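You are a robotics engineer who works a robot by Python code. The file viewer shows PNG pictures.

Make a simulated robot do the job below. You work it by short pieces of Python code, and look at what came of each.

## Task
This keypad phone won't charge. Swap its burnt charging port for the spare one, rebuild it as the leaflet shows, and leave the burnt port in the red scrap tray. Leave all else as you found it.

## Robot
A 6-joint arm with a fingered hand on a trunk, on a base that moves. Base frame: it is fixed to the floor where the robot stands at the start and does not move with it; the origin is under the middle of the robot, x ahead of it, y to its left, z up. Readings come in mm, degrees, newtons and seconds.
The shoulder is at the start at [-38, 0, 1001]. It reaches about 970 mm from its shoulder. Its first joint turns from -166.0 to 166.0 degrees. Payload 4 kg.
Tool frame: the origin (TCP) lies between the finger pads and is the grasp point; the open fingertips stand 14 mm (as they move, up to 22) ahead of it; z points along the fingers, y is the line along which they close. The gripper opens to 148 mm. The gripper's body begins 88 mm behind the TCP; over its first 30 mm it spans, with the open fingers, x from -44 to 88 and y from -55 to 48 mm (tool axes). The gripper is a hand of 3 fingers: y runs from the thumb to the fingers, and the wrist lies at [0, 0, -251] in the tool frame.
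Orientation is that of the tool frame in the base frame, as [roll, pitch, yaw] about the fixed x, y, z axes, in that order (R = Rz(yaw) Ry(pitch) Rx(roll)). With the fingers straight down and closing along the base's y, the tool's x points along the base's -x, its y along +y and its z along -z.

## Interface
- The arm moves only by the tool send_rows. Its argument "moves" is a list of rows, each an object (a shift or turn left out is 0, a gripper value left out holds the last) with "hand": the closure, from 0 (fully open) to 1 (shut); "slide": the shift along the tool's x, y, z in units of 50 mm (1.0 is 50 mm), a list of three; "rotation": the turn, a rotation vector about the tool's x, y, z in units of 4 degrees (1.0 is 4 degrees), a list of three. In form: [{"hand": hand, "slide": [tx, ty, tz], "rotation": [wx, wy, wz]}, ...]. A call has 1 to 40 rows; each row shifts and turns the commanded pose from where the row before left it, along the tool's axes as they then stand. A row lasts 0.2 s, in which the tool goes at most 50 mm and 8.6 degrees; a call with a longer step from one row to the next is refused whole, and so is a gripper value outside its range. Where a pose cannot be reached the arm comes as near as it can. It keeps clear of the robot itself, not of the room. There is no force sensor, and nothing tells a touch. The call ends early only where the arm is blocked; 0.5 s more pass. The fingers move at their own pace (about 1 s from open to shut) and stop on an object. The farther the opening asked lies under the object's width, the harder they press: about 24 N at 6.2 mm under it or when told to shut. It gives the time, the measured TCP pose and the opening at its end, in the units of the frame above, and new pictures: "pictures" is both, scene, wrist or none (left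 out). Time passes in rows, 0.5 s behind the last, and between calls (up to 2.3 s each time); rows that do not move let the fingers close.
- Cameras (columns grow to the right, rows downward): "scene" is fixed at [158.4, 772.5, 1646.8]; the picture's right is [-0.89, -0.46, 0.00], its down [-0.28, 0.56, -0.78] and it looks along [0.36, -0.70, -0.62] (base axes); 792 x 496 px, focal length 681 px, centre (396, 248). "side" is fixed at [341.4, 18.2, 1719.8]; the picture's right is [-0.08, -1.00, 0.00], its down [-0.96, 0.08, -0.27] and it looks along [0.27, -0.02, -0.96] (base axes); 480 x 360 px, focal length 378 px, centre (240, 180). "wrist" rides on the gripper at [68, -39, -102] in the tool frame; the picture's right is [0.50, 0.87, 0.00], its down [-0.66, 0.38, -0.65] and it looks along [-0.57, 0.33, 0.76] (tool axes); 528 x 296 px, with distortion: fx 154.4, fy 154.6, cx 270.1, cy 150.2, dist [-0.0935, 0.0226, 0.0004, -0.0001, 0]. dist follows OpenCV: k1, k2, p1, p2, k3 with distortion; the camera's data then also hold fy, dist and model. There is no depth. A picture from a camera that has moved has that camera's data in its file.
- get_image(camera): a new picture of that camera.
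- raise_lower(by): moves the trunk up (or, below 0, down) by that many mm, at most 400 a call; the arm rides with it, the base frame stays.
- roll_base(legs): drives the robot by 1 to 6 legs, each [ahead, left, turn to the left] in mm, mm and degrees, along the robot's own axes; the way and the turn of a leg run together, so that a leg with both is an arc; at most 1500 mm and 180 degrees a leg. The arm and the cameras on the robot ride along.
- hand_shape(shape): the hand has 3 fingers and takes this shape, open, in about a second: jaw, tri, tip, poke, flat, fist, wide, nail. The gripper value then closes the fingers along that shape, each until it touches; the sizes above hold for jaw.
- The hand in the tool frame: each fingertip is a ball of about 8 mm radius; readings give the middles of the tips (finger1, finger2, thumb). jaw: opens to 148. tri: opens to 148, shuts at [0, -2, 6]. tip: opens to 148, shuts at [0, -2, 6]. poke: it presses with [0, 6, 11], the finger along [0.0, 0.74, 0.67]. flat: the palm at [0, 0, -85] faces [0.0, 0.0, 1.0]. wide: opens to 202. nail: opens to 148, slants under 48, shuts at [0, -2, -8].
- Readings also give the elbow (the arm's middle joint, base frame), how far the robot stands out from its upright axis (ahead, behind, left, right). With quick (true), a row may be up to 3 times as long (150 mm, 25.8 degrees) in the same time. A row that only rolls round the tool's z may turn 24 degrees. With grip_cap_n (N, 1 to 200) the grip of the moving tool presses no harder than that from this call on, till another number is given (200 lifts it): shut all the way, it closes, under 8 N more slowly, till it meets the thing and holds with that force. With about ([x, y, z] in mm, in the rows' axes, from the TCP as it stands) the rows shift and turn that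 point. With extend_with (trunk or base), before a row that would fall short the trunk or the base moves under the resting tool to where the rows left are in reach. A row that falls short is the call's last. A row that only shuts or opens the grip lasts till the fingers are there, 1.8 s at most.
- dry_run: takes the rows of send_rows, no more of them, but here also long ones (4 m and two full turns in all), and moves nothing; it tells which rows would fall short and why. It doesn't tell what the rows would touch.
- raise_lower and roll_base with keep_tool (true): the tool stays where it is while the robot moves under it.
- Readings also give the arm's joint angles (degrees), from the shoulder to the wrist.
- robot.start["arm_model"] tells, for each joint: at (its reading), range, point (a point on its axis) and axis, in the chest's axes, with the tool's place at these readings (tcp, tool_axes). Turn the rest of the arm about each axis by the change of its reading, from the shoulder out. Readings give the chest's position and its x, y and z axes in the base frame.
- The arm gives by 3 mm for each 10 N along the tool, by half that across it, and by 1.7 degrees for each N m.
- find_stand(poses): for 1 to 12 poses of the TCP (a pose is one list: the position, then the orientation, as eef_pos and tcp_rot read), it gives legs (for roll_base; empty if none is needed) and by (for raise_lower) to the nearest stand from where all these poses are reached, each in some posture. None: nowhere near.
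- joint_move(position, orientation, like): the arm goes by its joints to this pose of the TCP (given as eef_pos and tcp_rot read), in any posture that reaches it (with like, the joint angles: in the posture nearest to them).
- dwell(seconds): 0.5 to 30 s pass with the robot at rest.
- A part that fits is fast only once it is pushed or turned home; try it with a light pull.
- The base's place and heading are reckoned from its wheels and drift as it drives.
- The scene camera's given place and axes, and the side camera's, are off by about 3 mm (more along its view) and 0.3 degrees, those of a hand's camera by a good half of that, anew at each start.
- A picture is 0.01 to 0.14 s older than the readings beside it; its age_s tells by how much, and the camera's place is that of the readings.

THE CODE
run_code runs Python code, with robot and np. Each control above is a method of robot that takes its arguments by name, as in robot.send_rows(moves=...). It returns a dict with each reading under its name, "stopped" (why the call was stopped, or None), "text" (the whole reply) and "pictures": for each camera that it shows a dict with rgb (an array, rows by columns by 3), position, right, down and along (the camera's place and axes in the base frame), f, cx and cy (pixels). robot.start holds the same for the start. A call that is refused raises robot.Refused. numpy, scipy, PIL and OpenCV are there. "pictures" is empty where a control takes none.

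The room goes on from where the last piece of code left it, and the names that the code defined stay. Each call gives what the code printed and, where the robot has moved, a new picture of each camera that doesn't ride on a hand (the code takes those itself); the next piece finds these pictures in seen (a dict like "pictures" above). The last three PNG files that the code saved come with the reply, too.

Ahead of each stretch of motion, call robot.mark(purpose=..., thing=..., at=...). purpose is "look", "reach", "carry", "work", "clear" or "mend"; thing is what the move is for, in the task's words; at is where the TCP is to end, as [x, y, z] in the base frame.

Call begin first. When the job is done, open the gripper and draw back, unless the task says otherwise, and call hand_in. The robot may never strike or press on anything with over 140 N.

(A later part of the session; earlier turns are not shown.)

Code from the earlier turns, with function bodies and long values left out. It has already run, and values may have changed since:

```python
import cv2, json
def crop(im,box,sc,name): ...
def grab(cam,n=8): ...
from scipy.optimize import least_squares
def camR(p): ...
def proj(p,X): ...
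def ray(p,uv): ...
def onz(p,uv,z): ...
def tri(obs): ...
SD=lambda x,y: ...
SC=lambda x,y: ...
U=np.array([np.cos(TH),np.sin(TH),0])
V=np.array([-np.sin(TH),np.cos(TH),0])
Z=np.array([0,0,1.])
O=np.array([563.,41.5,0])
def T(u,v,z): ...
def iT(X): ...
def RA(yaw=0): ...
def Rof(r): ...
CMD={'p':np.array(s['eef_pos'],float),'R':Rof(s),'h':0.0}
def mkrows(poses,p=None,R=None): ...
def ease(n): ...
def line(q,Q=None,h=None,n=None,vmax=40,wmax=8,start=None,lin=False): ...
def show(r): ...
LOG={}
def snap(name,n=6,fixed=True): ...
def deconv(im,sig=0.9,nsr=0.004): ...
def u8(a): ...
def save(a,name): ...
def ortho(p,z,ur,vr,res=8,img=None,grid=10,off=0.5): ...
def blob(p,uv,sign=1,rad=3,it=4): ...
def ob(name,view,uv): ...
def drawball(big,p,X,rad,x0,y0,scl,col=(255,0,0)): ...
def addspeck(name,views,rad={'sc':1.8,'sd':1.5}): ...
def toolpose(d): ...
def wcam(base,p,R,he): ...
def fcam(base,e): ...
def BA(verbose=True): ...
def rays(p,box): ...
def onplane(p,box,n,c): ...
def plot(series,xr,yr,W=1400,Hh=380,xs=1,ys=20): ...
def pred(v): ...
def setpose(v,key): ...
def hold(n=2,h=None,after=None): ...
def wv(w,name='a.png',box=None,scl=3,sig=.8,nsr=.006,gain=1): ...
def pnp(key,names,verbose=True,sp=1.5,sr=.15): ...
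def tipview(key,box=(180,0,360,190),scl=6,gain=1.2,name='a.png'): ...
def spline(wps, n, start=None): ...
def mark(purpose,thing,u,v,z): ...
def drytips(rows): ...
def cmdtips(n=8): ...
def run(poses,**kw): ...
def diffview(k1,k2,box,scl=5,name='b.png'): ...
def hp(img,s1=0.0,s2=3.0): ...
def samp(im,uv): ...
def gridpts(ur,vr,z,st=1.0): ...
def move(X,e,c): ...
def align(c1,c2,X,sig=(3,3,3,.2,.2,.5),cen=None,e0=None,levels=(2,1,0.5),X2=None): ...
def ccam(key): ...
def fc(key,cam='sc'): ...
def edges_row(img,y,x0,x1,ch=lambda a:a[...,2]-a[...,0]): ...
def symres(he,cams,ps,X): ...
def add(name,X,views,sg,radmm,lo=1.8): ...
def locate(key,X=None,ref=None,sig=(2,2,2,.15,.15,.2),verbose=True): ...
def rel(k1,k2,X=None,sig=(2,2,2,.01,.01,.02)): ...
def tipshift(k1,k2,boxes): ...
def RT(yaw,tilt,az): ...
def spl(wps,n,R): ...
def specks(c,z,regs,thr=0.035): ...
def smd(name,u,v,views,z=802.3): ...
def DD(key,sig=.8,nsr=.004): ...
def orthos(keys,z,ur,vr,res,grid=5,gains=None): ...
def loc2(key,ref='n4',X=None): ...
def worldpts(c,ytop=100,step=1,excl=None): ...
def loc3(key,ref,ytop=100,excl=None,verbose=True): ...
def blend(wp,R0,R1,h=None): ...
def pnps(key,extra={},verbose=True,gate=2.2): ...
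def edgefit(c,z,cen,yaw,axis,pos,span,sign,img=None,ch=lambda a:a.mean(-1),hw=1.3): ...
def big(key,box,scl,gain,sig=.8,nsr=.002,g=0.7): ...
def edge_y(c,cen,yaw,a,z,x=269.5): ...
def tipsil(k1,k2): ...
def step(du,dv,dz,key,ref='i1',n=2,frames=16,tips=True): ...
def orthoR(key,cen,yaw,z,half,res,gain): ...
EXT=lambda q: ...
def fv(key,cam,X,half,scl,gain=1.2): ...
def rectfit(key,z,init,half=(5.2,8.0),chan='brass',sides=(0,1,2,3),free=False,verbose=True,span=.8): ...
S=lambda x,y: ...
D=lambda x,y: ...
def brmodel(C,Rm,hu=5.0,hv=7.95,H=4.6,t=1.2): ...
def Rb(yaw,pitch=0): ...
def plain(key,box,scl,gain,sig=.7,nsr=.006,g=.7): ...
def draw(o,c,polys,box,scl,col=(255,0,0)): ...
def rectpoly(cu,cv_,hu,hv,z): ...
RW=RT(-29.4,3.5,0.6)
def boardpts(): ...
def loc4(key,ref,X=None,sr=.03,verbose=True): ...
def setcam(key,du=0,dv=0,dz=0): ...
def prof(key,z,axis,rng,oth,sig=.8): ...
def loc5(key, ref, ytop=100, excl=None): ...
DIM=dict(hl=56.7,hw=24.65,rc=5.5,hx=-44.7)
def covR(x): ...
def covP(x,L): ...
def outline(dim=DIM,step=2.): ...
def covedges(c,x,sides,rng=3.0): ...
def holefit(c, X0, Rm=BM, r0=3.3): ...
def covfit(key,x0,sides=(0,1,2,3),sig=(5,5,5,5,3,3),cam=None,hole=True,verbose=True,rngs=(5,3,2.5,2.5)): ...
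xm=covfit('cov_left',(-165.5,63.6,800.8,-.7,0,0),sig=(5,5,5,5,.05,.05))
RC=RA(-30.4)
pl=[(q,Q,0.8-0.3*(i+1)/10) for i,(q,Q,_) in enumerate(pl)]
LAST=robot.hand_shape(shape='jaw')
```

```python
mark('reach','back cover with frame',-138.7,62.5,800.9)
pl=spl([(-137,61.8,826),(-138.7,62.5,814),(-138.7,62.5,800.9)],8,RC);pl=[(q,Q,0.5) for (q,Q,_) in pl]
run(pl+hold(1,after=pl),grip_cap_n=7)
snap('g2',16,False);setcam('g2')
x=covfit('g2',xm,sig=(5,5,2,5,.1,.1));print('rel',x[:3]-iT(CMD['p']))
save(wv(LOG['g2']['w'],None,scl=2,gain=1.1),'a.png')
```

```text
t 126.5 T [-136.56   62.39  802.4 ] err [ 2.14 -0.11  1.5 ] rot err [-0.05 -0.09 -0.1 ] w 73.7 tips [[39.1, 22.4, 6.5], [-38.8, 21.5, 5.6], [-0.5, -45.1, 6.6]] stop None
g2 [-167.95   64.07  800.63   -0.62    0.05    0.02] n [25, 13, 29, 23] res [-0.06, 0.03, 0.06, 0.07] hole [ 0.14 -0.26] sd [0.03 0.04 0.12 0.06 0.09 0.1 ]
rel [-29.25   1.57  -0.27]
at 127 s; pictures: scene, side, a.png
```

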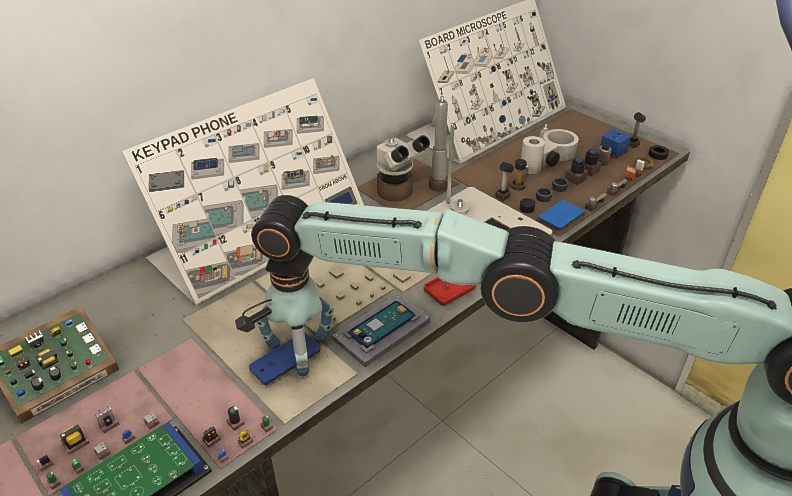

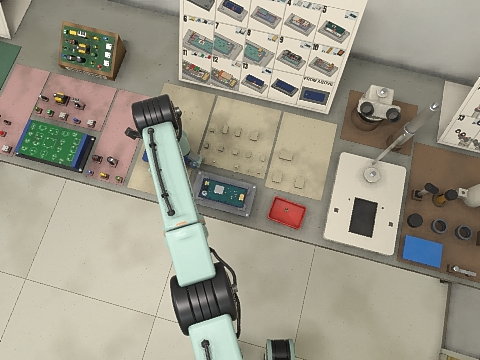

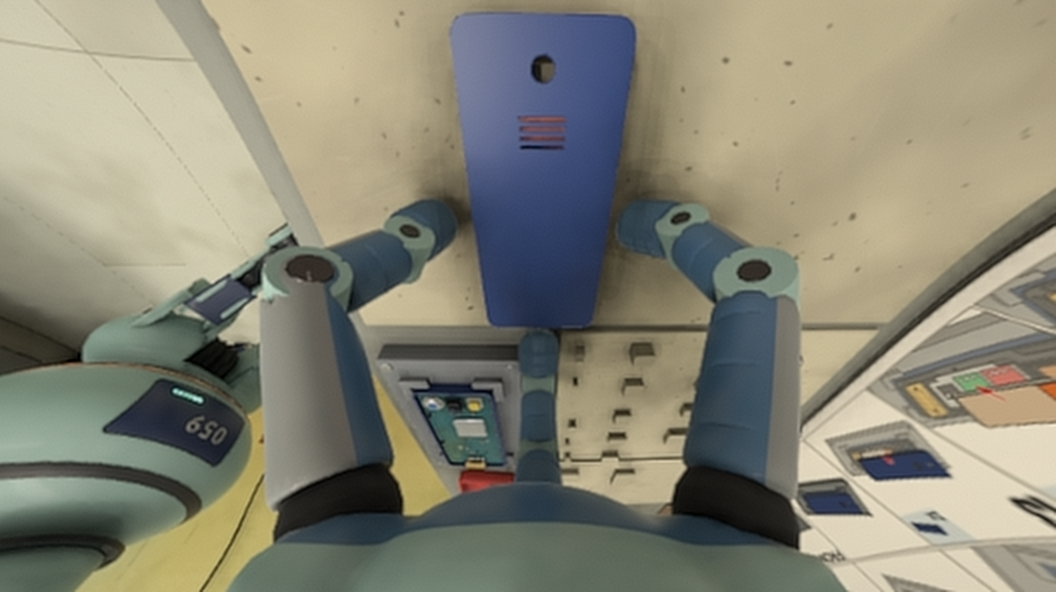

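```python
run(hold(1,h=1.0)+hold(1),grip_cap_n=7)
snap('g3',16,False);setcam('g3')
x=covfit('g3',x,sig=(5,5,2,5,1,1));print('rel',x[:3]-iT(CMD['p']))
if 52<LAST['grip_width']<57:
    mark('carry','back cover with frame',30.5,7.5,813.5)
    pl=line(T(-137,62,818),n=3);run(pl+hold(1,after=pl))
    snap('g4',16,True);setcam('g4')
    x=covfit('g4',x+[1.7,-.5,17,0,0,0],sig=(5,5,2,5,2,1));print('rel',x[:3]-iT(CMD['p']))
    save(np.hstack([wv(LOG[k]['w'],None,(180,0,360,200),scl=4,gain=1.2) for k in ['g3','g4']]),'a.png')
    LOG['g4']['sc']=grab('scene',12)
    save(fv('g4','sc',T(-165,62,808),50,10),'b.png')
```

```text
t 128.0 T [-136.53   62.3   802.3 ] err [ 2.17 -0.2   1.4 ] rot err [-0.05 -0.09 -0.1 ] w 54.7 tips [[31.4, 19.0, 5.3], [-27.9, 17.2, 4.8], [0.1, -34.0, 4.3]] stop None
g3 [-169.08   64.43  800.84   -0.72   -0.19    0.15] n [6, 8, 27, 24] res [-0.27, -0.08, 0.02, 0.11] hole [ 0.05 -0.12] sd [0.05 0.07 0.15 0.08 0.24 0.65]
rel [-30.38   1.93  -0.06]
t 129.3 T [-136.9    61.85  817.7 ] err [ 0.1  -0.15 -0.3 ] rot err [-0.05 -0.09 -0.1 ] w 54.5 tips [[31.4, 19.0, 5.3], [-27.9, 17.2, 4.8], [0.0, -33.5, 6.0]] stop None
g4 [-167.6    63.77  816.94   -0.9    -0.83    1.56] n [4, 9, 34, 34] res [-0.36, -0.25, 0.09, 0.17] hole [-0.08 -0.06] sd [0.05 0.07 0.14 0.08 0.19 0.6 ]
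rel [-30.6    1.77  -1.06]
at 129 s; pictures: scene, side, a.png, b.png
```

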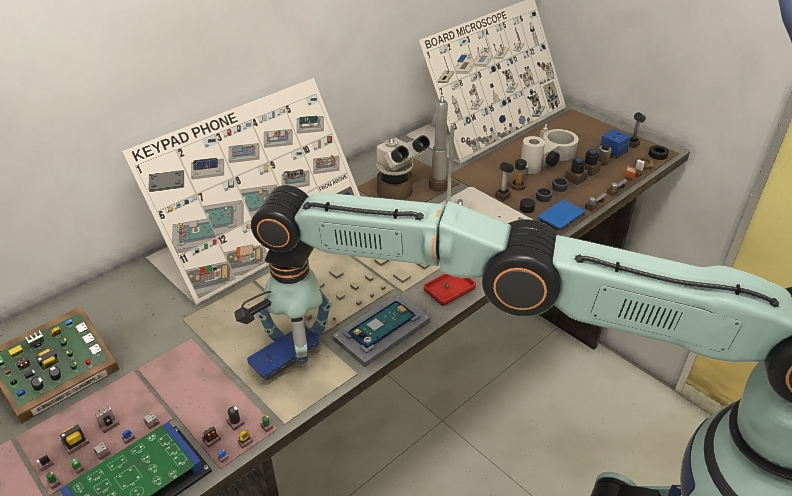

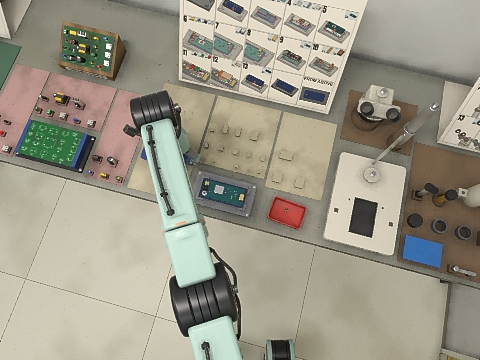

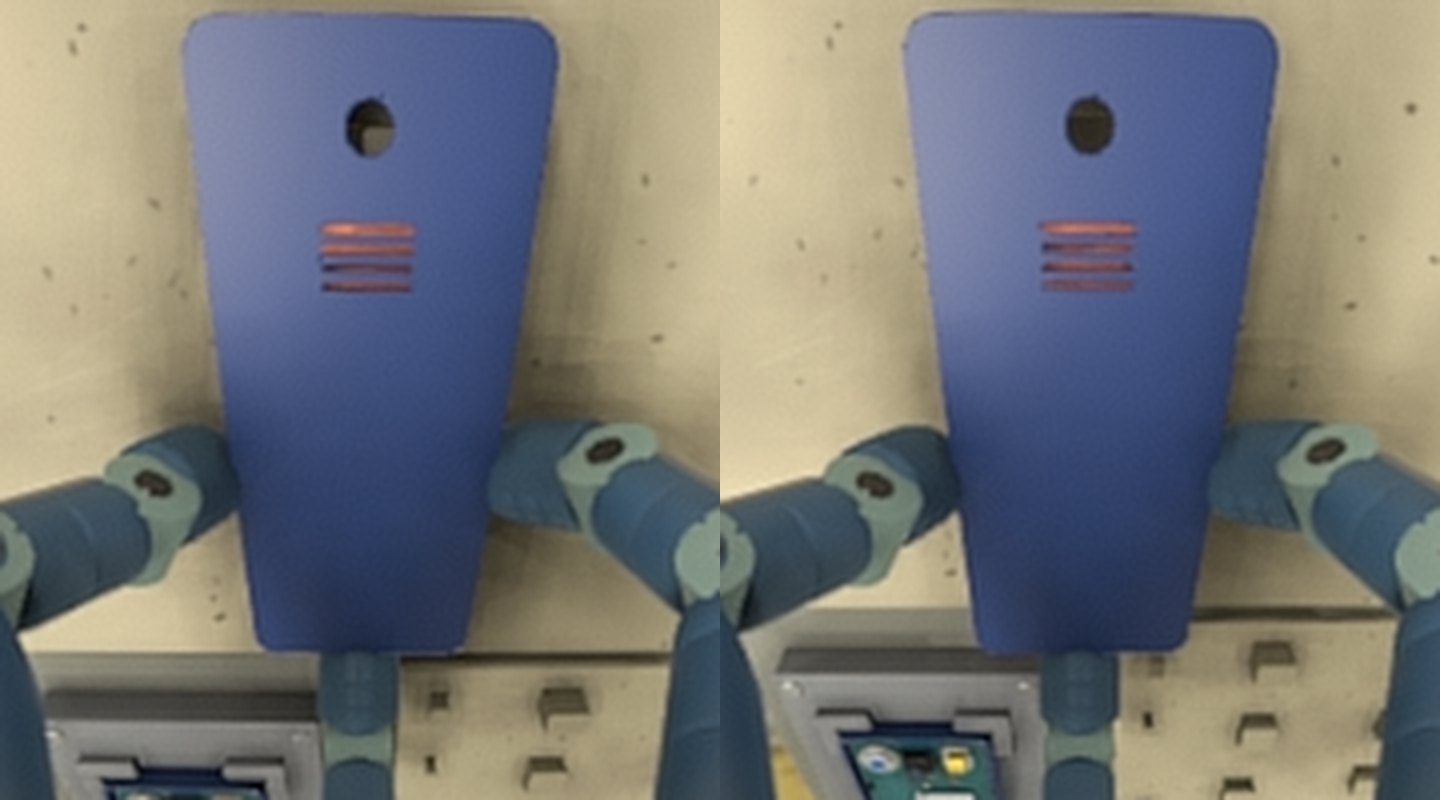

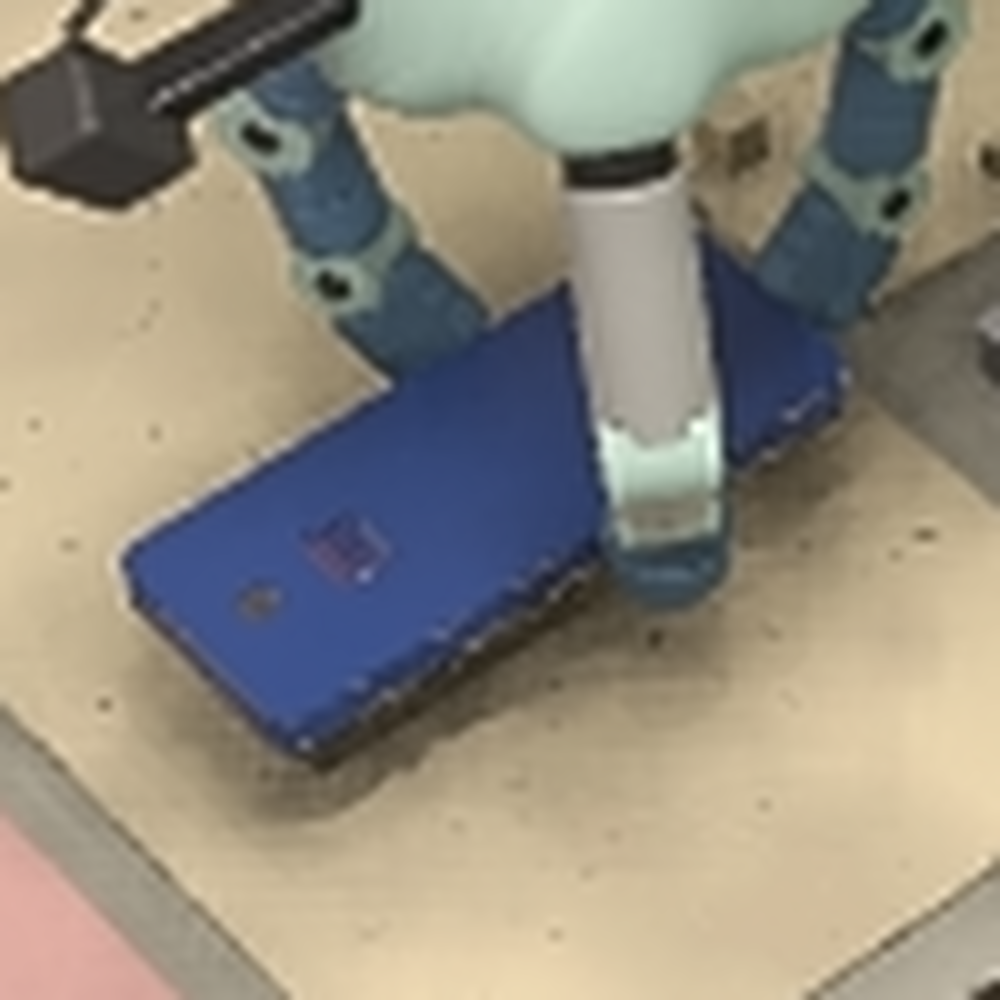

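```python
RC=RT(-29.85,-1.0,0)
pl=spl([(-122,57,834),(-50,32,841),(22,9.5,837),(32.1,6.8,829),(32.1,6.8,824)],12,RC);pl=blend(pl,CMD['R'],RC)
run(pl+hold(1,after=pl))
snap('g5',24,True);pnps('g5')
p=iT(LOG['g5']['p'])
x=covfit('g5',np.r_[p+[-30.6,1.5,-1],-.3,0,0],sig=(5,5,2,5,2,1));print('rel',x[:3]-p)
save(wv(LOG['g5']['w'],None,scl=2.5,gain=1.2),'a.png')
LOG['g5']['sc']=grab('scene',12)
save(fv('g5','sc',T(2,8,812),52,10),'b.png')
```

```text
t 132.0 T [ 31.03   6.74 823.8 ] err [-1.07 -0.06 -0.2 ] rot err [ 0.09 -0.24 -0.05] w 54.0 tips [[31.4, 19.0, 5.3], [-27.9, 17.2, 4.8], [0.0, -33.5, 6.0]] stop None
g5 true [ 32.73   6.78 824.05] minus cmd [ 0.63 -0.02  0.05  0.01 -0.2  -0.03] n 24 rms 0.10911734723884091 sd [0.18 0.15 0.45 0.1  0.14 0.05]
g5 [  1.78   8.71 824.91   0.07   0.59   0.12] n [0, 18, 18, 16] res [None, 0.02, -0.09, -0.24] hole [ 0.05 -0.02] sd [0.06 0.06 0.21 0.09 0.22 0.43]
rel [-30.94   1.93   0.87]
at 132 s; pictures: scene, side, a.png, b.png
```

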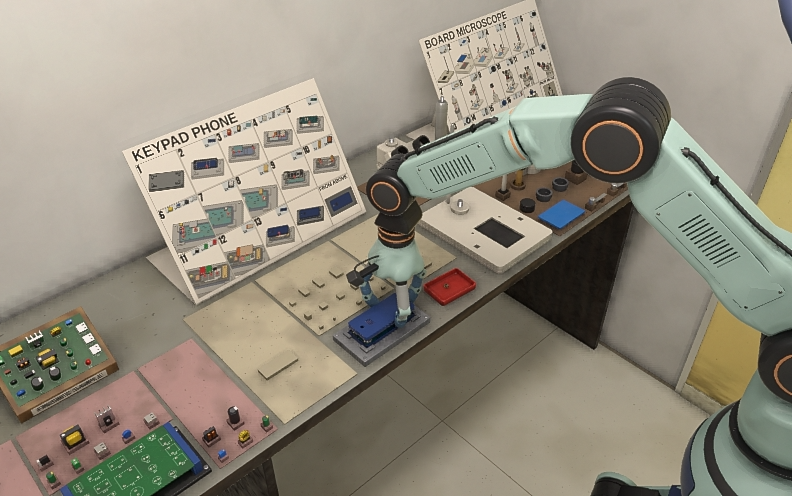

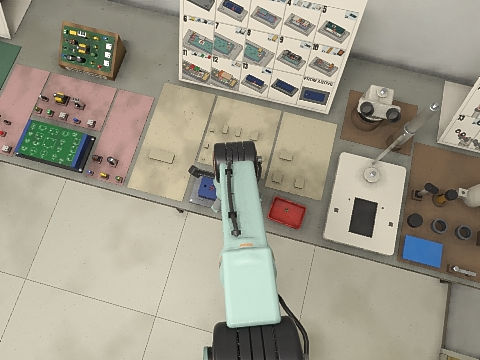

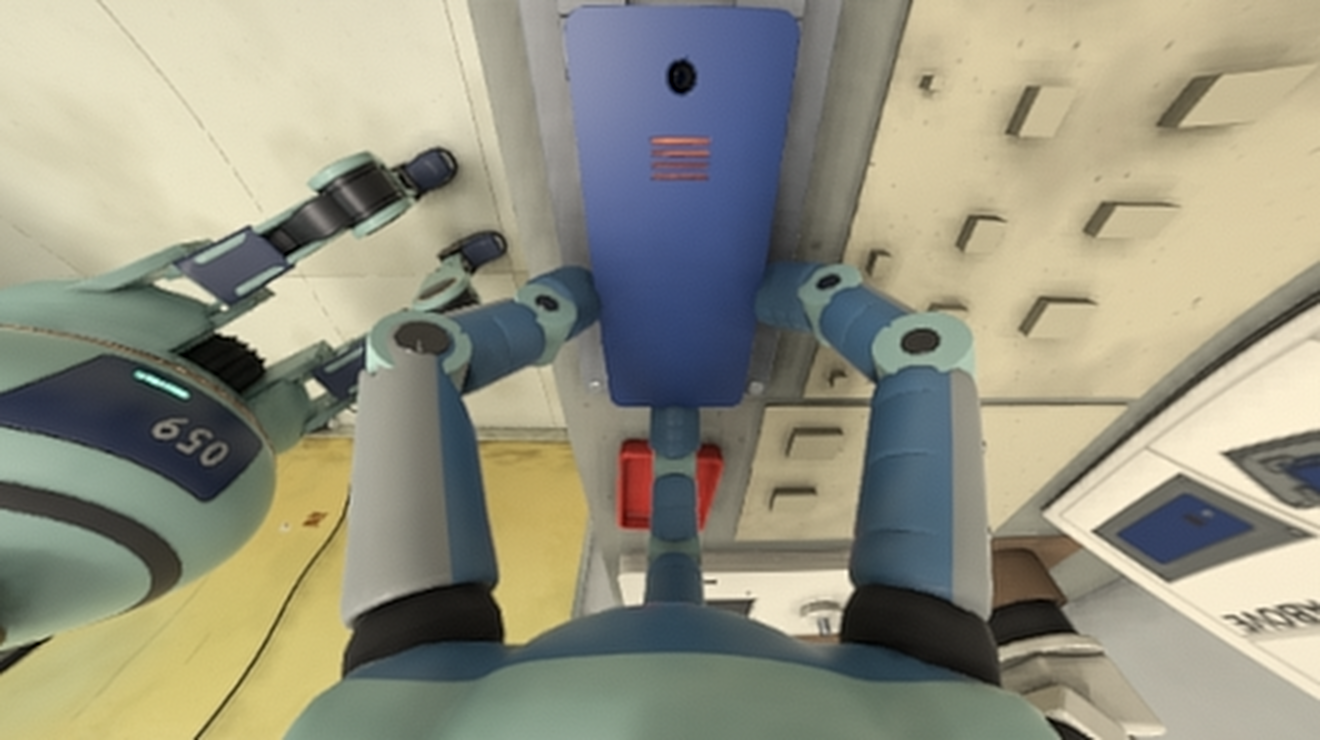

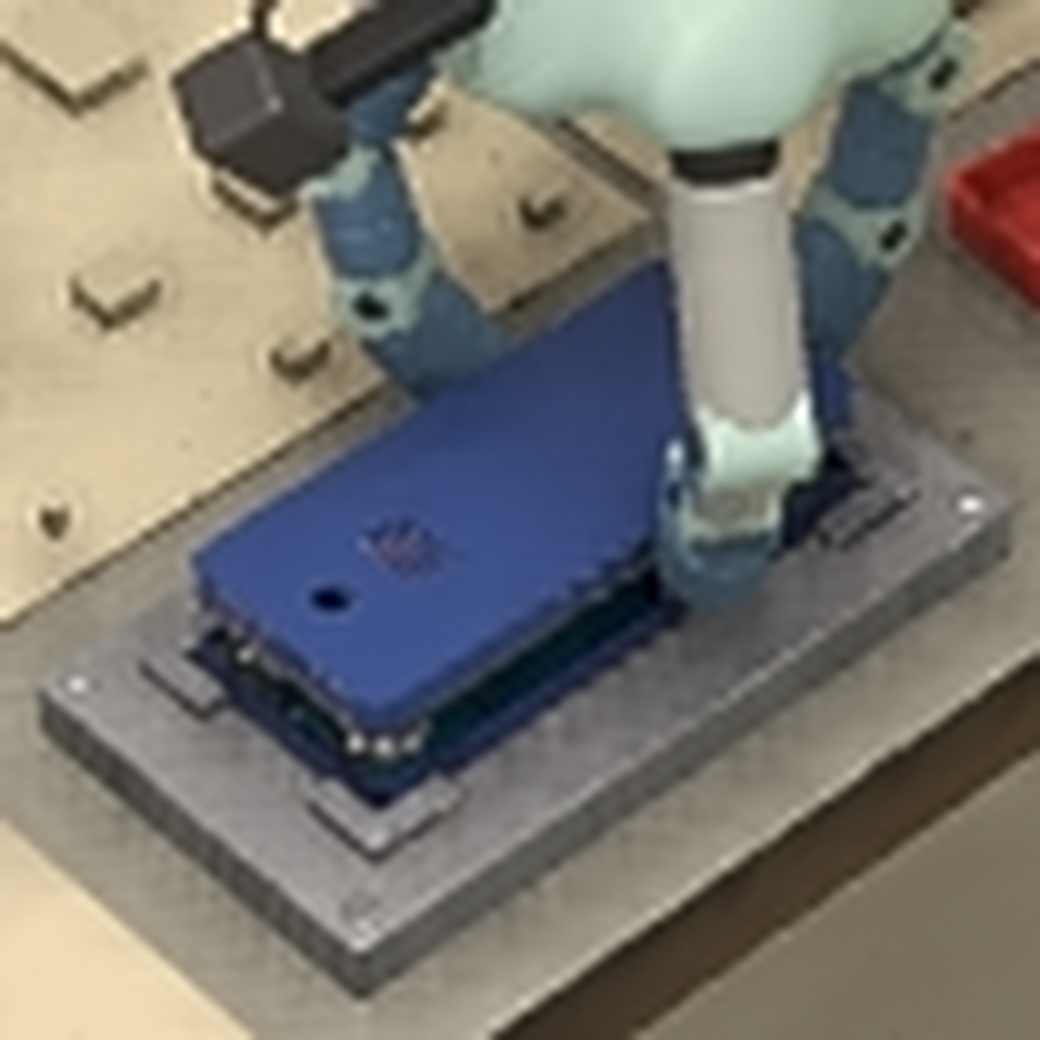

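```python
snap('g5',48,True);pnps('g5')
def holeview(key,x,zl=808.,gain=4.5,res=40,half=6):
    c=LOG[key]['cam'];H_=covP(x,[[DIM['hx'],0,0]])[0];h=iT(H_)
    o=orthoR(key,h[:2],0,h[2],half,res,gain)
    cv2.circle(o,(half*res,half*res),int(3.25*res),(0,255,0),1)
    return o
x=covfit('g5',x,sig=(5,5,2,5,2,1))
xg=covfit('cov_g3',(0.6,7,814.7,0,0,0),sig=(5,5,5,5,1,1))
save(np.hstack([holeview('g5',x),holeview('cov_g3',xg),orthoR('n1',(-42.6,8.5),0,808,6,40,2.5)]),'a.png')
save(ortho(LOG['g5']['cam'],798.5,(-62,-30),(-28,45),14,DD('g5')*1.4,grid=5),'b.png')
print(iT(LOG['g5']['cam']['position']))
save(np.hstack([orthoR(k,(-42.6,8.5),0,808,7,30,2.5) for k in ['n1','b23']]),'c.png')
```

```text
g5 true [ 32.78   6.77 823.92] minus cmd [ 0.68 -0.03 -0.08  0.03 -0.11 -0.03] n 26 rms 0.14346364047952648 sd [0.16 0.15 0.44 0.1  0.13 0.05]
g5 [  1.83   8.71 825.07   0.1    0.91   0.1 ] n [0, 18, 18, 16] res [None, 0.03, -0.1, -0.23] hole [ 0.02 -0.02] sd [0.06 0.06 0.22 0.09 0.22 0.43]
cov_g3 [  0.63   7.05 814.75  -0.39  -0.65   0.47] n [6, 17, 16, 2] res [-0.1, 0.01, 0.06, 0.31] hole [-0.04 -0.06] sd [0.05 0.07 0.28 0.09 0.29 0.46]
[-43.94   6.96 928.07]
at 132 s; pictures: a.png, b.png, c.png
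```

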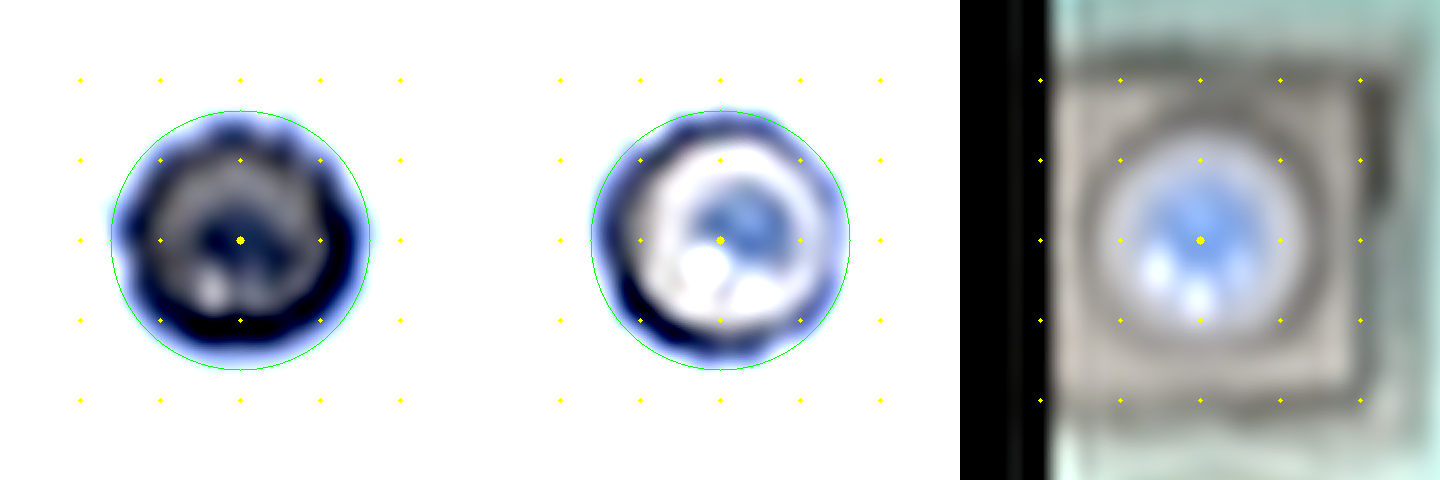

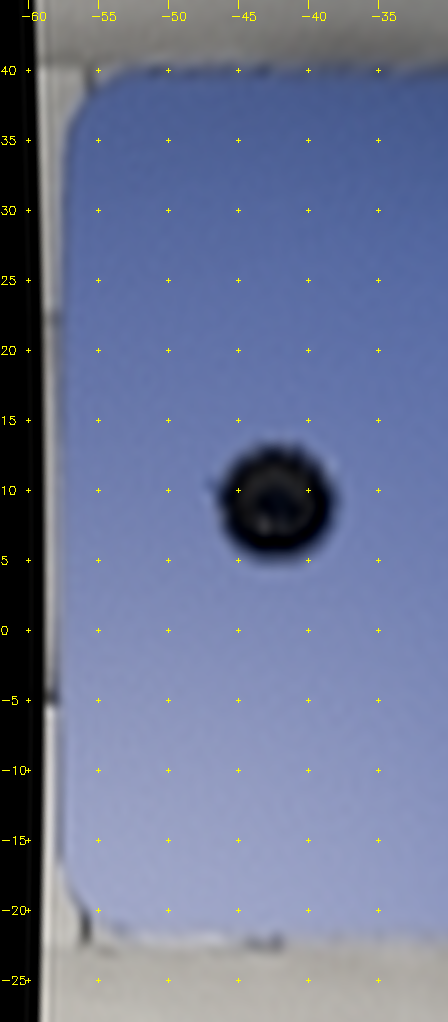

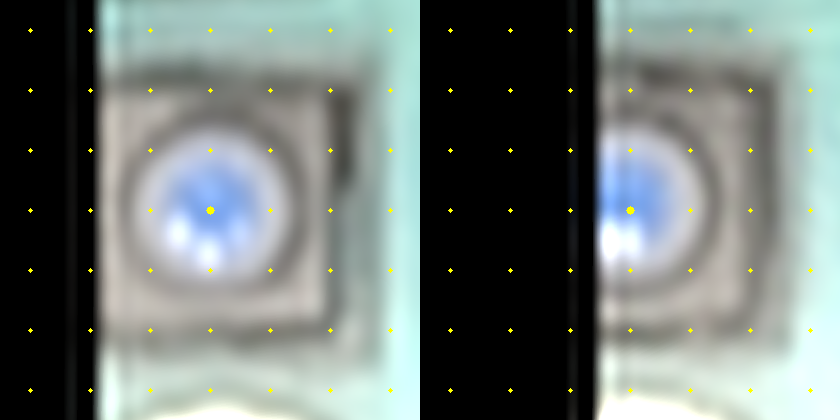

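```python
RC=RT(-30.3,-0.7,0)
pl=line(T(32.15,6.45,815.6),RC,n=4);run(pl+hold(1,after=pl))
snap('g6',48,True);pnps('g6')
p=iT(LOG['g6']['p'])
x=covfit('g6',np.r_[p+[-30.9,2.1,0],-.3,0,0],sig=(5,5,2,5,2,1));print('rel',x[:3]-p,'hole',iT(covP(x,[[DIM['hx'],0,0]]))[0],'end',iT(covP(x,[[48,0,0]]))[0],'cam',iT(LOG['g6']['cam']['position']))
save(holeview('g6',x,gain=3.5),'a.png')
LOG['g6']['sc']=grab('scene',12)
save(fv('g6','sc',T(2,8,812),52,10),'b.png')
```

```text
t 133.3 T [ 30.99   5.67 814.8 ] err [-1.16 -0.78 -0.8 ] rot err [ 0.14  0.14 -0.1 ] w 54.0 tips [[31.4, 19.0, 5.3], [-27.9, 17.2, 4.8], [0.0, -33.5, 6.0]] stop None
g6 true [ 32.66   6.08 815.45] minus cmd [ 0.51 -0.37 -0.15  0.01 -0.03 -0.14] n 34 rms 0.20604896973595058 sd [0.11 0.13 0.34 0.08 0.08 0.04]
g6 [  1.79   8.16 815.43  -0.81  -0.39  -0.33] n [0, 17, 16, 3] res [None, -0.0, 0.06, 0.03] hole [0.02 0.01] sd [0.06 0.07 0.32 0.1  0.32 0.45]
rel [-30.88   2.09  -0.02] hole [-42.66   8.79 815.12] end [ 49.78   7.48 815.75] cam [-44.45   7.06 919.31]
at 133 s; pictures: scene, side, a.png, b.png
```

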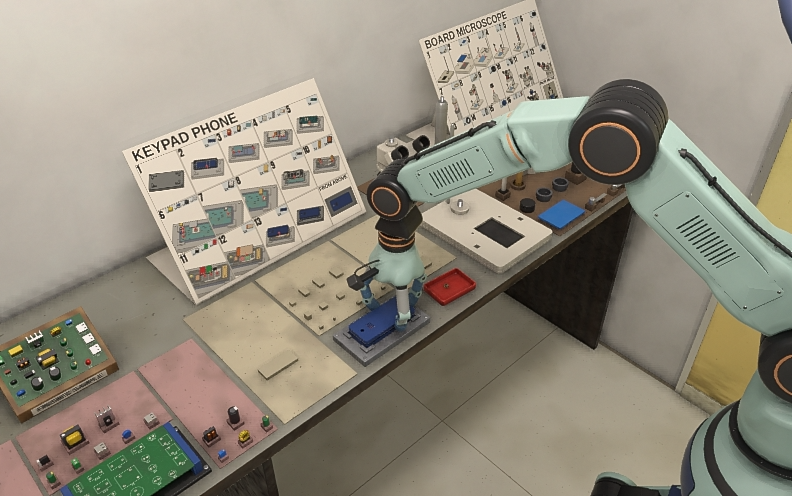

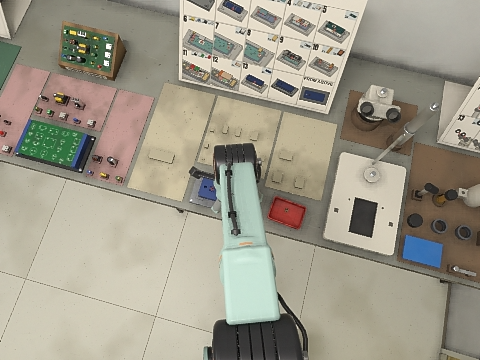

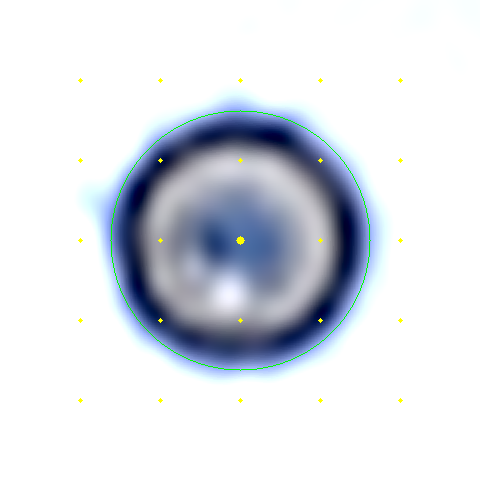

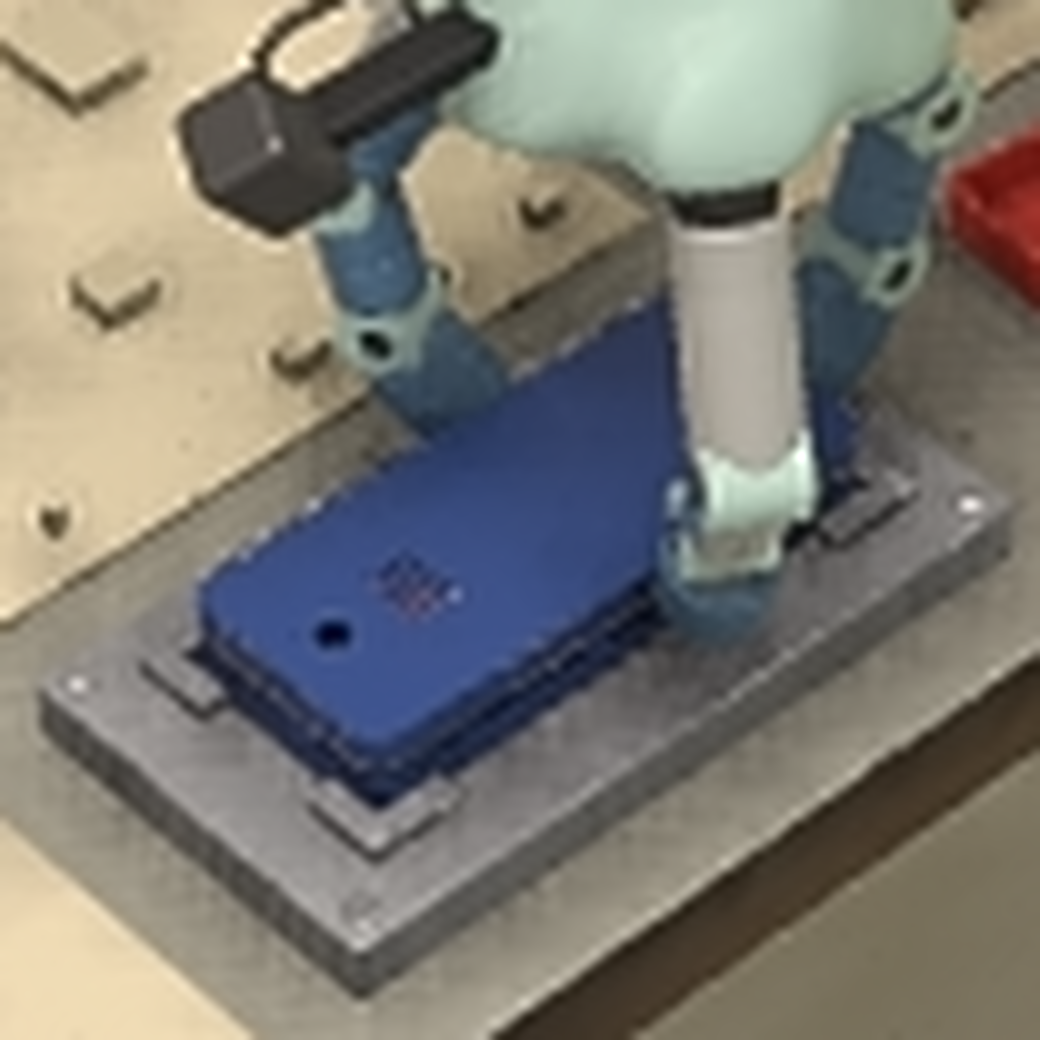

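```python
def sideprof(key,z,us,cv=8.3,hw=25.15):
    c=LOG[key]['cam'];im=c['avg'].astype(np.float32);out=[]
    for (u0,u1) in us:
        r=[]
        for s in (-1,1):
            t=np.arange(-3,3.01,.05);uu=np.arange(u0,u1,.5);a,b=np.meshgrid(t,uu)
            X=O+b[...,None]*U+(cv+s*(hw+a))[...,None]*V+z*Z
            I=samp(im,proj(c,X.reshape(-1,3))).reshape(len(uu),len(t),3).mean(0);res=[]
            for f in (I@[.3,.59,.11],I[:,2]-I[:,0]):
                al=(f-f[:10].mean())/(f[-15:].mean()-f[:10].mean());j=np.where(al<.5)[0];res.append(cv+s*(hw+t[j[-1]]))
            r.append(res+[(I@[.3,.59,.11])[-15:].mean()-(I@[.3,.59,.11])[:10].mean()])
        r=np.array(r);print(key,(u0,u1),'lum',np.round(r[:,0],2),'mid',round(r[:,0].mean(),2),'chroma',np.round(r[:,1],2),'mid',round(r[:,1].mean(),2),'contrast',np.round(r[:,2]))
us=[(-48,-40),(-38,-25),(-25,-12),(-12,-3),(32,40),(40,50)]
sideprof('g6',815.3,us);sideprof('g5',824.0,us)
o=ortho(LOG['g6']['cam'],815.3,(-60,65),(-24,41),11,DD('g6')*1.8,grid=10)
for s in (-1,1):
    cv2.line(o,(int((-42.6+60)*11),int((41-8.8-s*25.15)*11)),(int((50+60)*11),int((41-8.3-s*25.15)*11)),(255,0,0),1)
save(o,'a.png')
```

```text
g6 (-48, -40) lum [-19.05  34.3 ] mid 7.63 chroma [-16.1  33.7] mid 8.8 contrast [ 5. 10.]
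g6 (-38, -25) lum [-16.6  34.9] mid 9.15 chroma [-16.25  33.45] mid 8.6 contrast [ 8. 11.]
g6 (-25, -12) lum [-16.6   35.55] mid 9.47 chroma [-16.5   33.25] mid 8.37 contrast [12.  5.]
g6 (-12, -3) lum [-16.85  32.35] mid 7.75 chroma [-16.75  33.1 ] mid 8.18 contrast [ 4. -8.]
g6 (32, 40) lum [-17.6  36. ] mid 9.2 chroma [-17.3   32.65] mid 7.68 contrast [37.  0.]
g6 (40, 50) lum [-17.6  32.6] mid 7.5 chroma [-17.3   32.35] mid 7.53 contrast [49.  8.]
g5 (-48, -40) lum [-17.75  34.25] mid 8.25 chroma [-16.3   33.55] mid 8.62 contrast [10. 21.]
g5 (-38, -25) lum [-16.5  34.6] mid 9.05 chroma [-16.3  33.4] mid 8.55 contrast [13. 17.]
g5 (-25, -12) lum [-16.55  35.25] mid 9.35 chroma [-16.4   33.35] mid 8.48 contrast [14.  9.]
g5 (-12, -3) lum [-16.95  32.1 ] mid 7.58 chroma [-16.5  33.3] mid 8.4 contrast [ 7. -6.]
g5 (32, 40) lum [-16.6  32.9] mid 8.15 chroma [-16.5   32.95] mid 8.22 contrast [49.  6.]
g5 (40, 50) lum [-16.6   34.35] mid 8.87 chroma [-16.5   32.95] mid 8.22 contrast [57. 25.]
at 133 s; pictures: a.png
```

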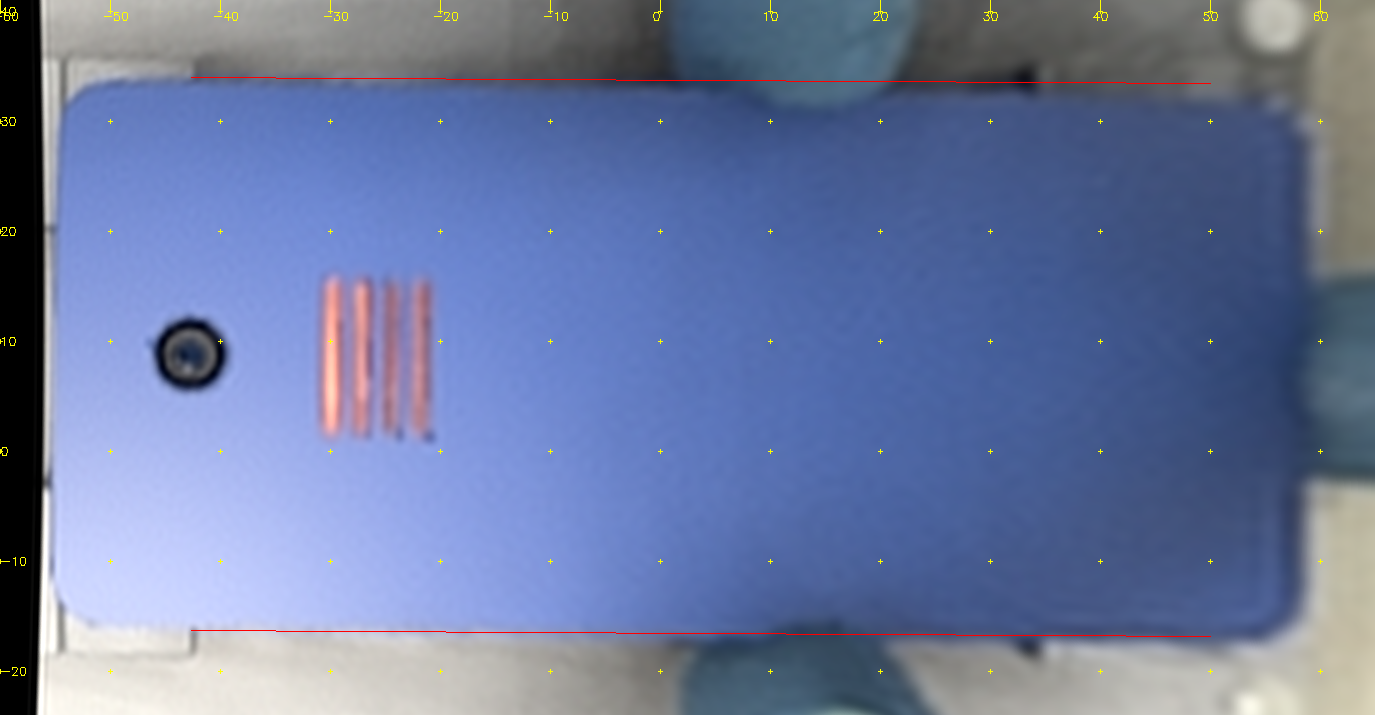

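```python
RC=RT(-29.88,-0.9,0)
pl=line(T(32.15,7.0,815.3),RC,n=2);run(pl+hold(1,after=pl))
snap('g7',48,False);pnps('g7');pg=LOG['g7']['p'].copy()
p=iT(LOG['g7']['p'])
x=covfit('g7',np.r_[p+[-30.9,2.0,0],-.3,0,0],sig=(5,5,2,5,2,1));print('hole',iT(covP(x,[[DIM['hx'],0,0]]))[0],'end',iT(covP(x,[[48,0,0]]))[0],'cam',iT(LOG['g7']['cam']['position']))
sideprof('g7',p[2]-.1,[(-48,-38),(-25,-5),(32,50)])
save(holeview('g7',x,gain=3.5),'a.png')
```

```text
t 133.9 T [ 31.08   5.7  814.6 ] err [-1.07 -1.3  -0.7 ] rot err [ 0.09 -0.14 -0.12] w 54.3 tips [[31.4, 19.0, 5.3], [-27.9, 17.2, 4.8], [0.0, -33.5, 6.0]] stop None
g7 true [ 32.75   6.42 815.37] minus cmd [ 0.6  -0.58  0.07 -0.01 -0.24 -0.06] n 35 rms 0.24315450607418018 sd [0.12 0.14 0.37 0.09 0.09 0.04]
g7 [  1.8    8.08 815.91  -0.19  -0.04   0.12] n [0, 17, 16, 7] res [None, 0.01, 0.05, 0.03] hole [ 0. -0.] sd [0.06 0.07 0.28 0.1  0.29 0.44]
hole [-42.65   8.23 815.88] end [ 49.79   7.92 815.95] cam [-44.39   6.76 919.22]
g7 (-48, -38) lum [-18.95  34.2 ] mid 7.63 chroma [-16.7   33.05] mid 8.18 contrast [ 5. 10.]
g7 (-25, -5) lum [-16.9  35.8] mid 9.45 chroma [-16.85  32.95] mid 8.05 contrast [10.  2.]
g7 (32, 50) lum [-17.4  34.1] mid 8.35 chroma [-17.05  32.7 ] mid 7.83 contrast [39.  5.]
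at 134 s; pictures: scene, side, a.png
```

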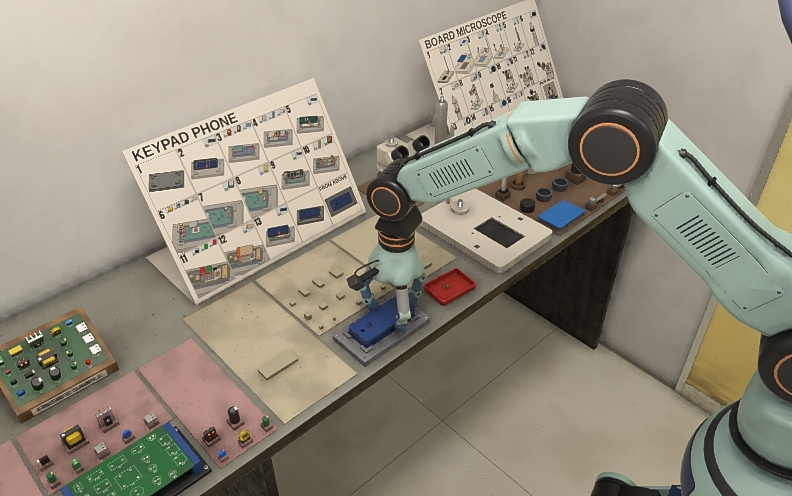

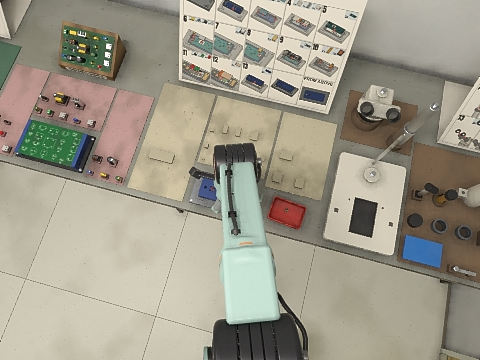

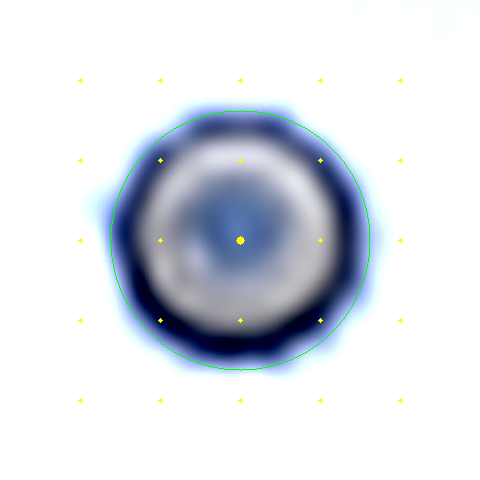

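```python
pl=line(T(32.15,6.9,812.2),RC,n=3);run(pl+hold(1,after=pl))
snap('g8',48,True);pnps('g8');loc3('g8','g7',ytop=85,excl=lambda q:(abs(q[...,0]-2)<85)&(abs(q[...,1]-8)<38)&(q[...,2]>700))
p=iT(LOG['g8']['p'])
x=covfit('g8',np.r_[p+[-30.9,1.8,0.3],-.3,0,0],sig=(5,5,2,5,2,1));print('hole',iT(covP(x,[[DIM['hx'],0,0]]))[0],'end',iT(covP(x,[[48,0,0]]))[0],'cam',iT(LOG['g8']['cam']['position']))
sideprof('g8',x[2],[(-48,-38),(-25,-5),(32,50)])
save(holeview('g8',x,gain=3),'a.png')
LOG['g8']['sc']=grab('scene',16)
save(np.hstack([fv(k,'sc',T(-15,8,806),36,10) for k in ['start','g8']]),'b.png')
```

```text
t 134.8 T [ 31.73   6.25 814.3 ] err [-0.42 -0.65  2.1 ] rot err [ 0.09 -0.14 -0.12] w 54.3 tips [[31.4, 19.0, 5.3], [-27.9, 17.2, 4.8], [0.0, -33.5, 6.0]] stop None
g8 true [ 32.18   7.16 812.74] minus cmd [ 0.03  0.26  0.54  0.11 -0.21 -0.04] n 35 rms 0.2517512895711352 sd [0.12 0.13 0.38 0.09 0.09 0.04]
g8 ref g7 true [ 32.33   6.85 813.08] minus cmd [ 0.18 -0.05  0.88] rot [ 0.08 -0.09 -0.01] 0.986
g8 [  1.45   8.51 814.1    0.    -0.91   1.88] n [0, 17, 17, 4] res [None, 0.03, 0.01, 0.09] hole [-0.03  0.  ] sd [0.06 0.07 0.24 0.1  0.25 0.44]
hole [-42.99   8.51 813.39] end [ 49.44   8.51 814.86] cam [-44.53   6.97 917.14]
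g8 (-48, -38) lum [-18.95  34.25] mid 7.65 chroma [-16.25  33.35] mid 8.55 contrast [4. 9.]
g8 (-25, -5) lum [-16.35  36.45] mid 10.05 chroma [-16.35  33.2 ] mid 8.42 contrast [12. -0.]
g8 (32, 50) lum [-16.65  34.  ] mid 8.67 chroma [-16.45  32.9 ] mid 8.23 contrast [39.  5.]
at 135 s; pictures: scene, side, a.png, b.png
```

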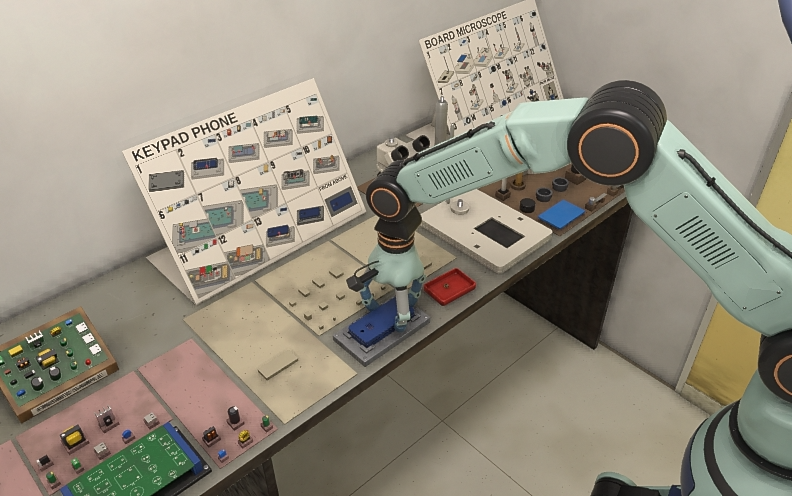

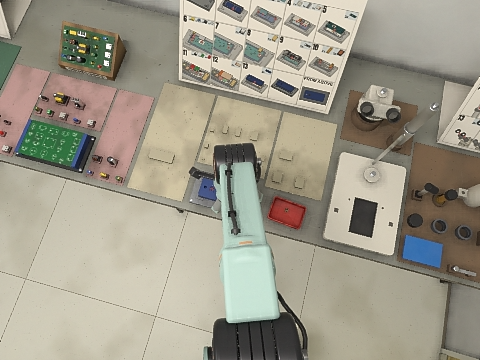

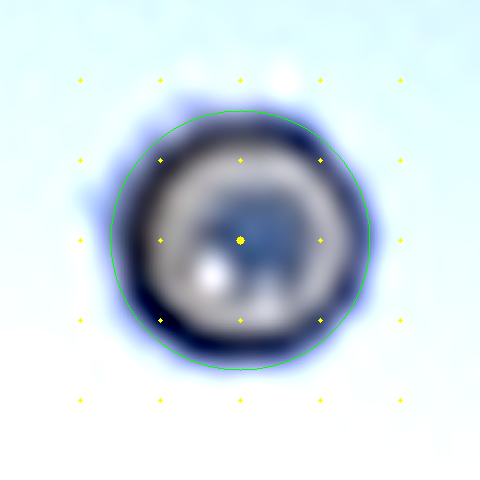

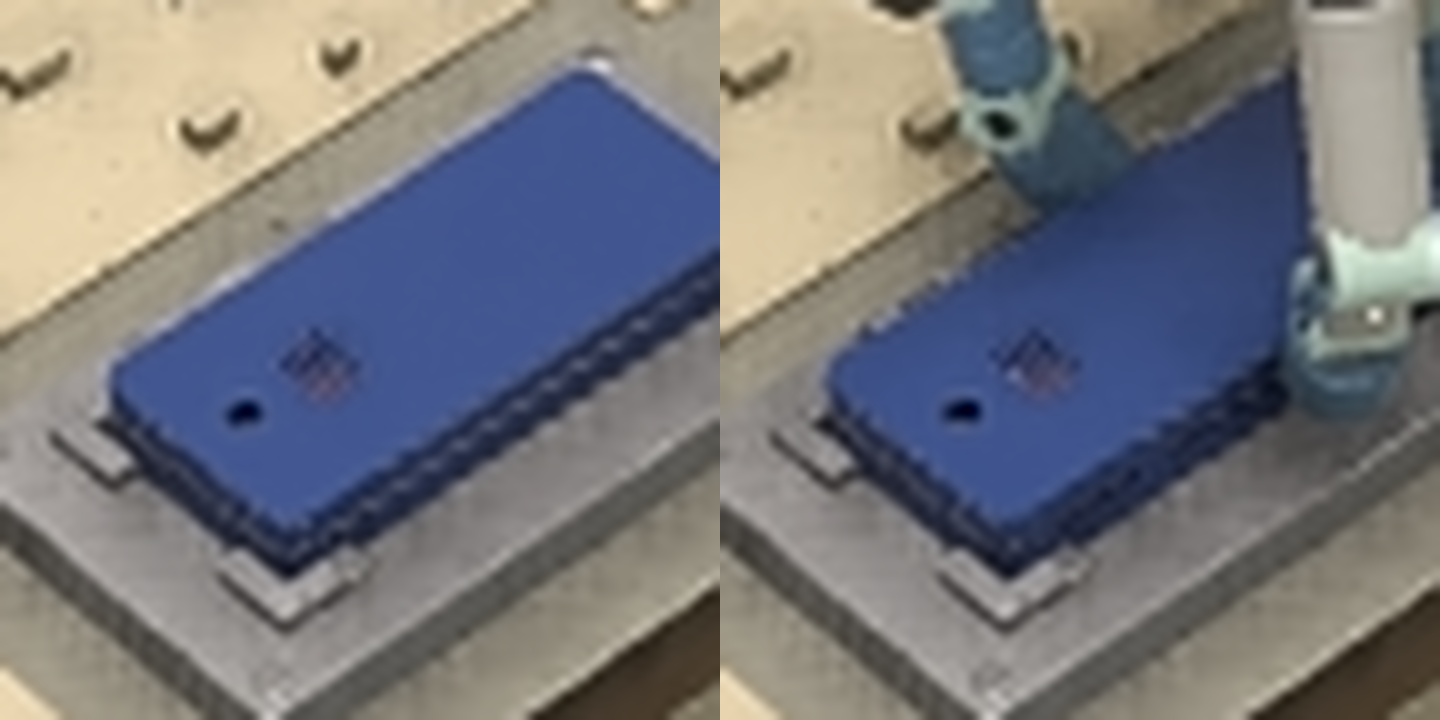

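```python
mark('work','back cover with frame',32.7,6.9,810)
pl=line(T(32.65,6.9,812.0),RC,n=1);pl+=line(T(32.6,6.9,810.0),n=2,start=(pl[-1][0],RC,1));run(pl+hold(1,after=pl))
EXP=lambda q:(abs(q[...,0]-2)<85)&(abs(q[...,1]-8)<38)&(q[...,2]>700)
snap('g9',48,True);loc5('g9','g8',ytop=85,excl=EXP)
p=iT(LOG['g9']['p'])
x=covfit('g9',np.r_[1.8,8.4,813.3,-.3,0,0],sig=(5,5,2,5,2,1));print('hole',iT(covP(x,[[DIM['hx'],0,0]]))[0],'end',iT(covP(x,[[48,0,0]]))[0],'cam',iT(LOG['g9']['cam']['position']))
sideprof('g9',813,[(-48,-38),(-25,-5),(32,50)])
save(holeview('g9',x,gain=3),'a.png')
LOG['g9']['sc']=grab('scene',16)
save(np.hstack([fv(k,'sc',T(2,8,806),45,8) for k in ['start','g9']]),'b.png')
```

```text
t 135.8 T [ 32.84   6.43 811.  ] err [ 0.24 -0.47  1.  ] rot err [ 0.09 -0.14 -0.12] w 54.3 tips [[31.1, 17.2, 5.3], [-27.9, 17.2, 4.8], [0.0, -33.5, 6.0]] stop None
g9 true [ 33.46   7.16 811.58] minus cmd [0.86 0.26 1.58] rot [0.12 0.09 0.08]
g9 [  2.3    8.4  812.5    0.01  -0.37   1.05] n [0, 17, 16, 4] res [None, -0.1, 0.08, 0.14] hole [0.02 0.01] sd [0.06 0.07 0.29 0.1  0.29 0.46]
hole [-42.15   8.4  812.21] end [ 50.3    8.41 812.82] cam [-43.08   7.09 915.87]
g9 (-48, -38) lum [-19.15  34.  ] mid 7.43 chroma [-16.4  33.2] mid 8.4 contrast [2. 9.]
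g9 (-25, -5) lum [-16.5   36.05] mid 9.77 chroma [-16.4   33.15] mid 8.38 contrast [12.  0.]
g9 (32, 50) lum [-16.65  34.25] mid 8.8 chroma [-16.35  33.  ] mid 8.32 contrast [37.  4.]
at 136 s; pictures: scene, side, a.png, b.png
```

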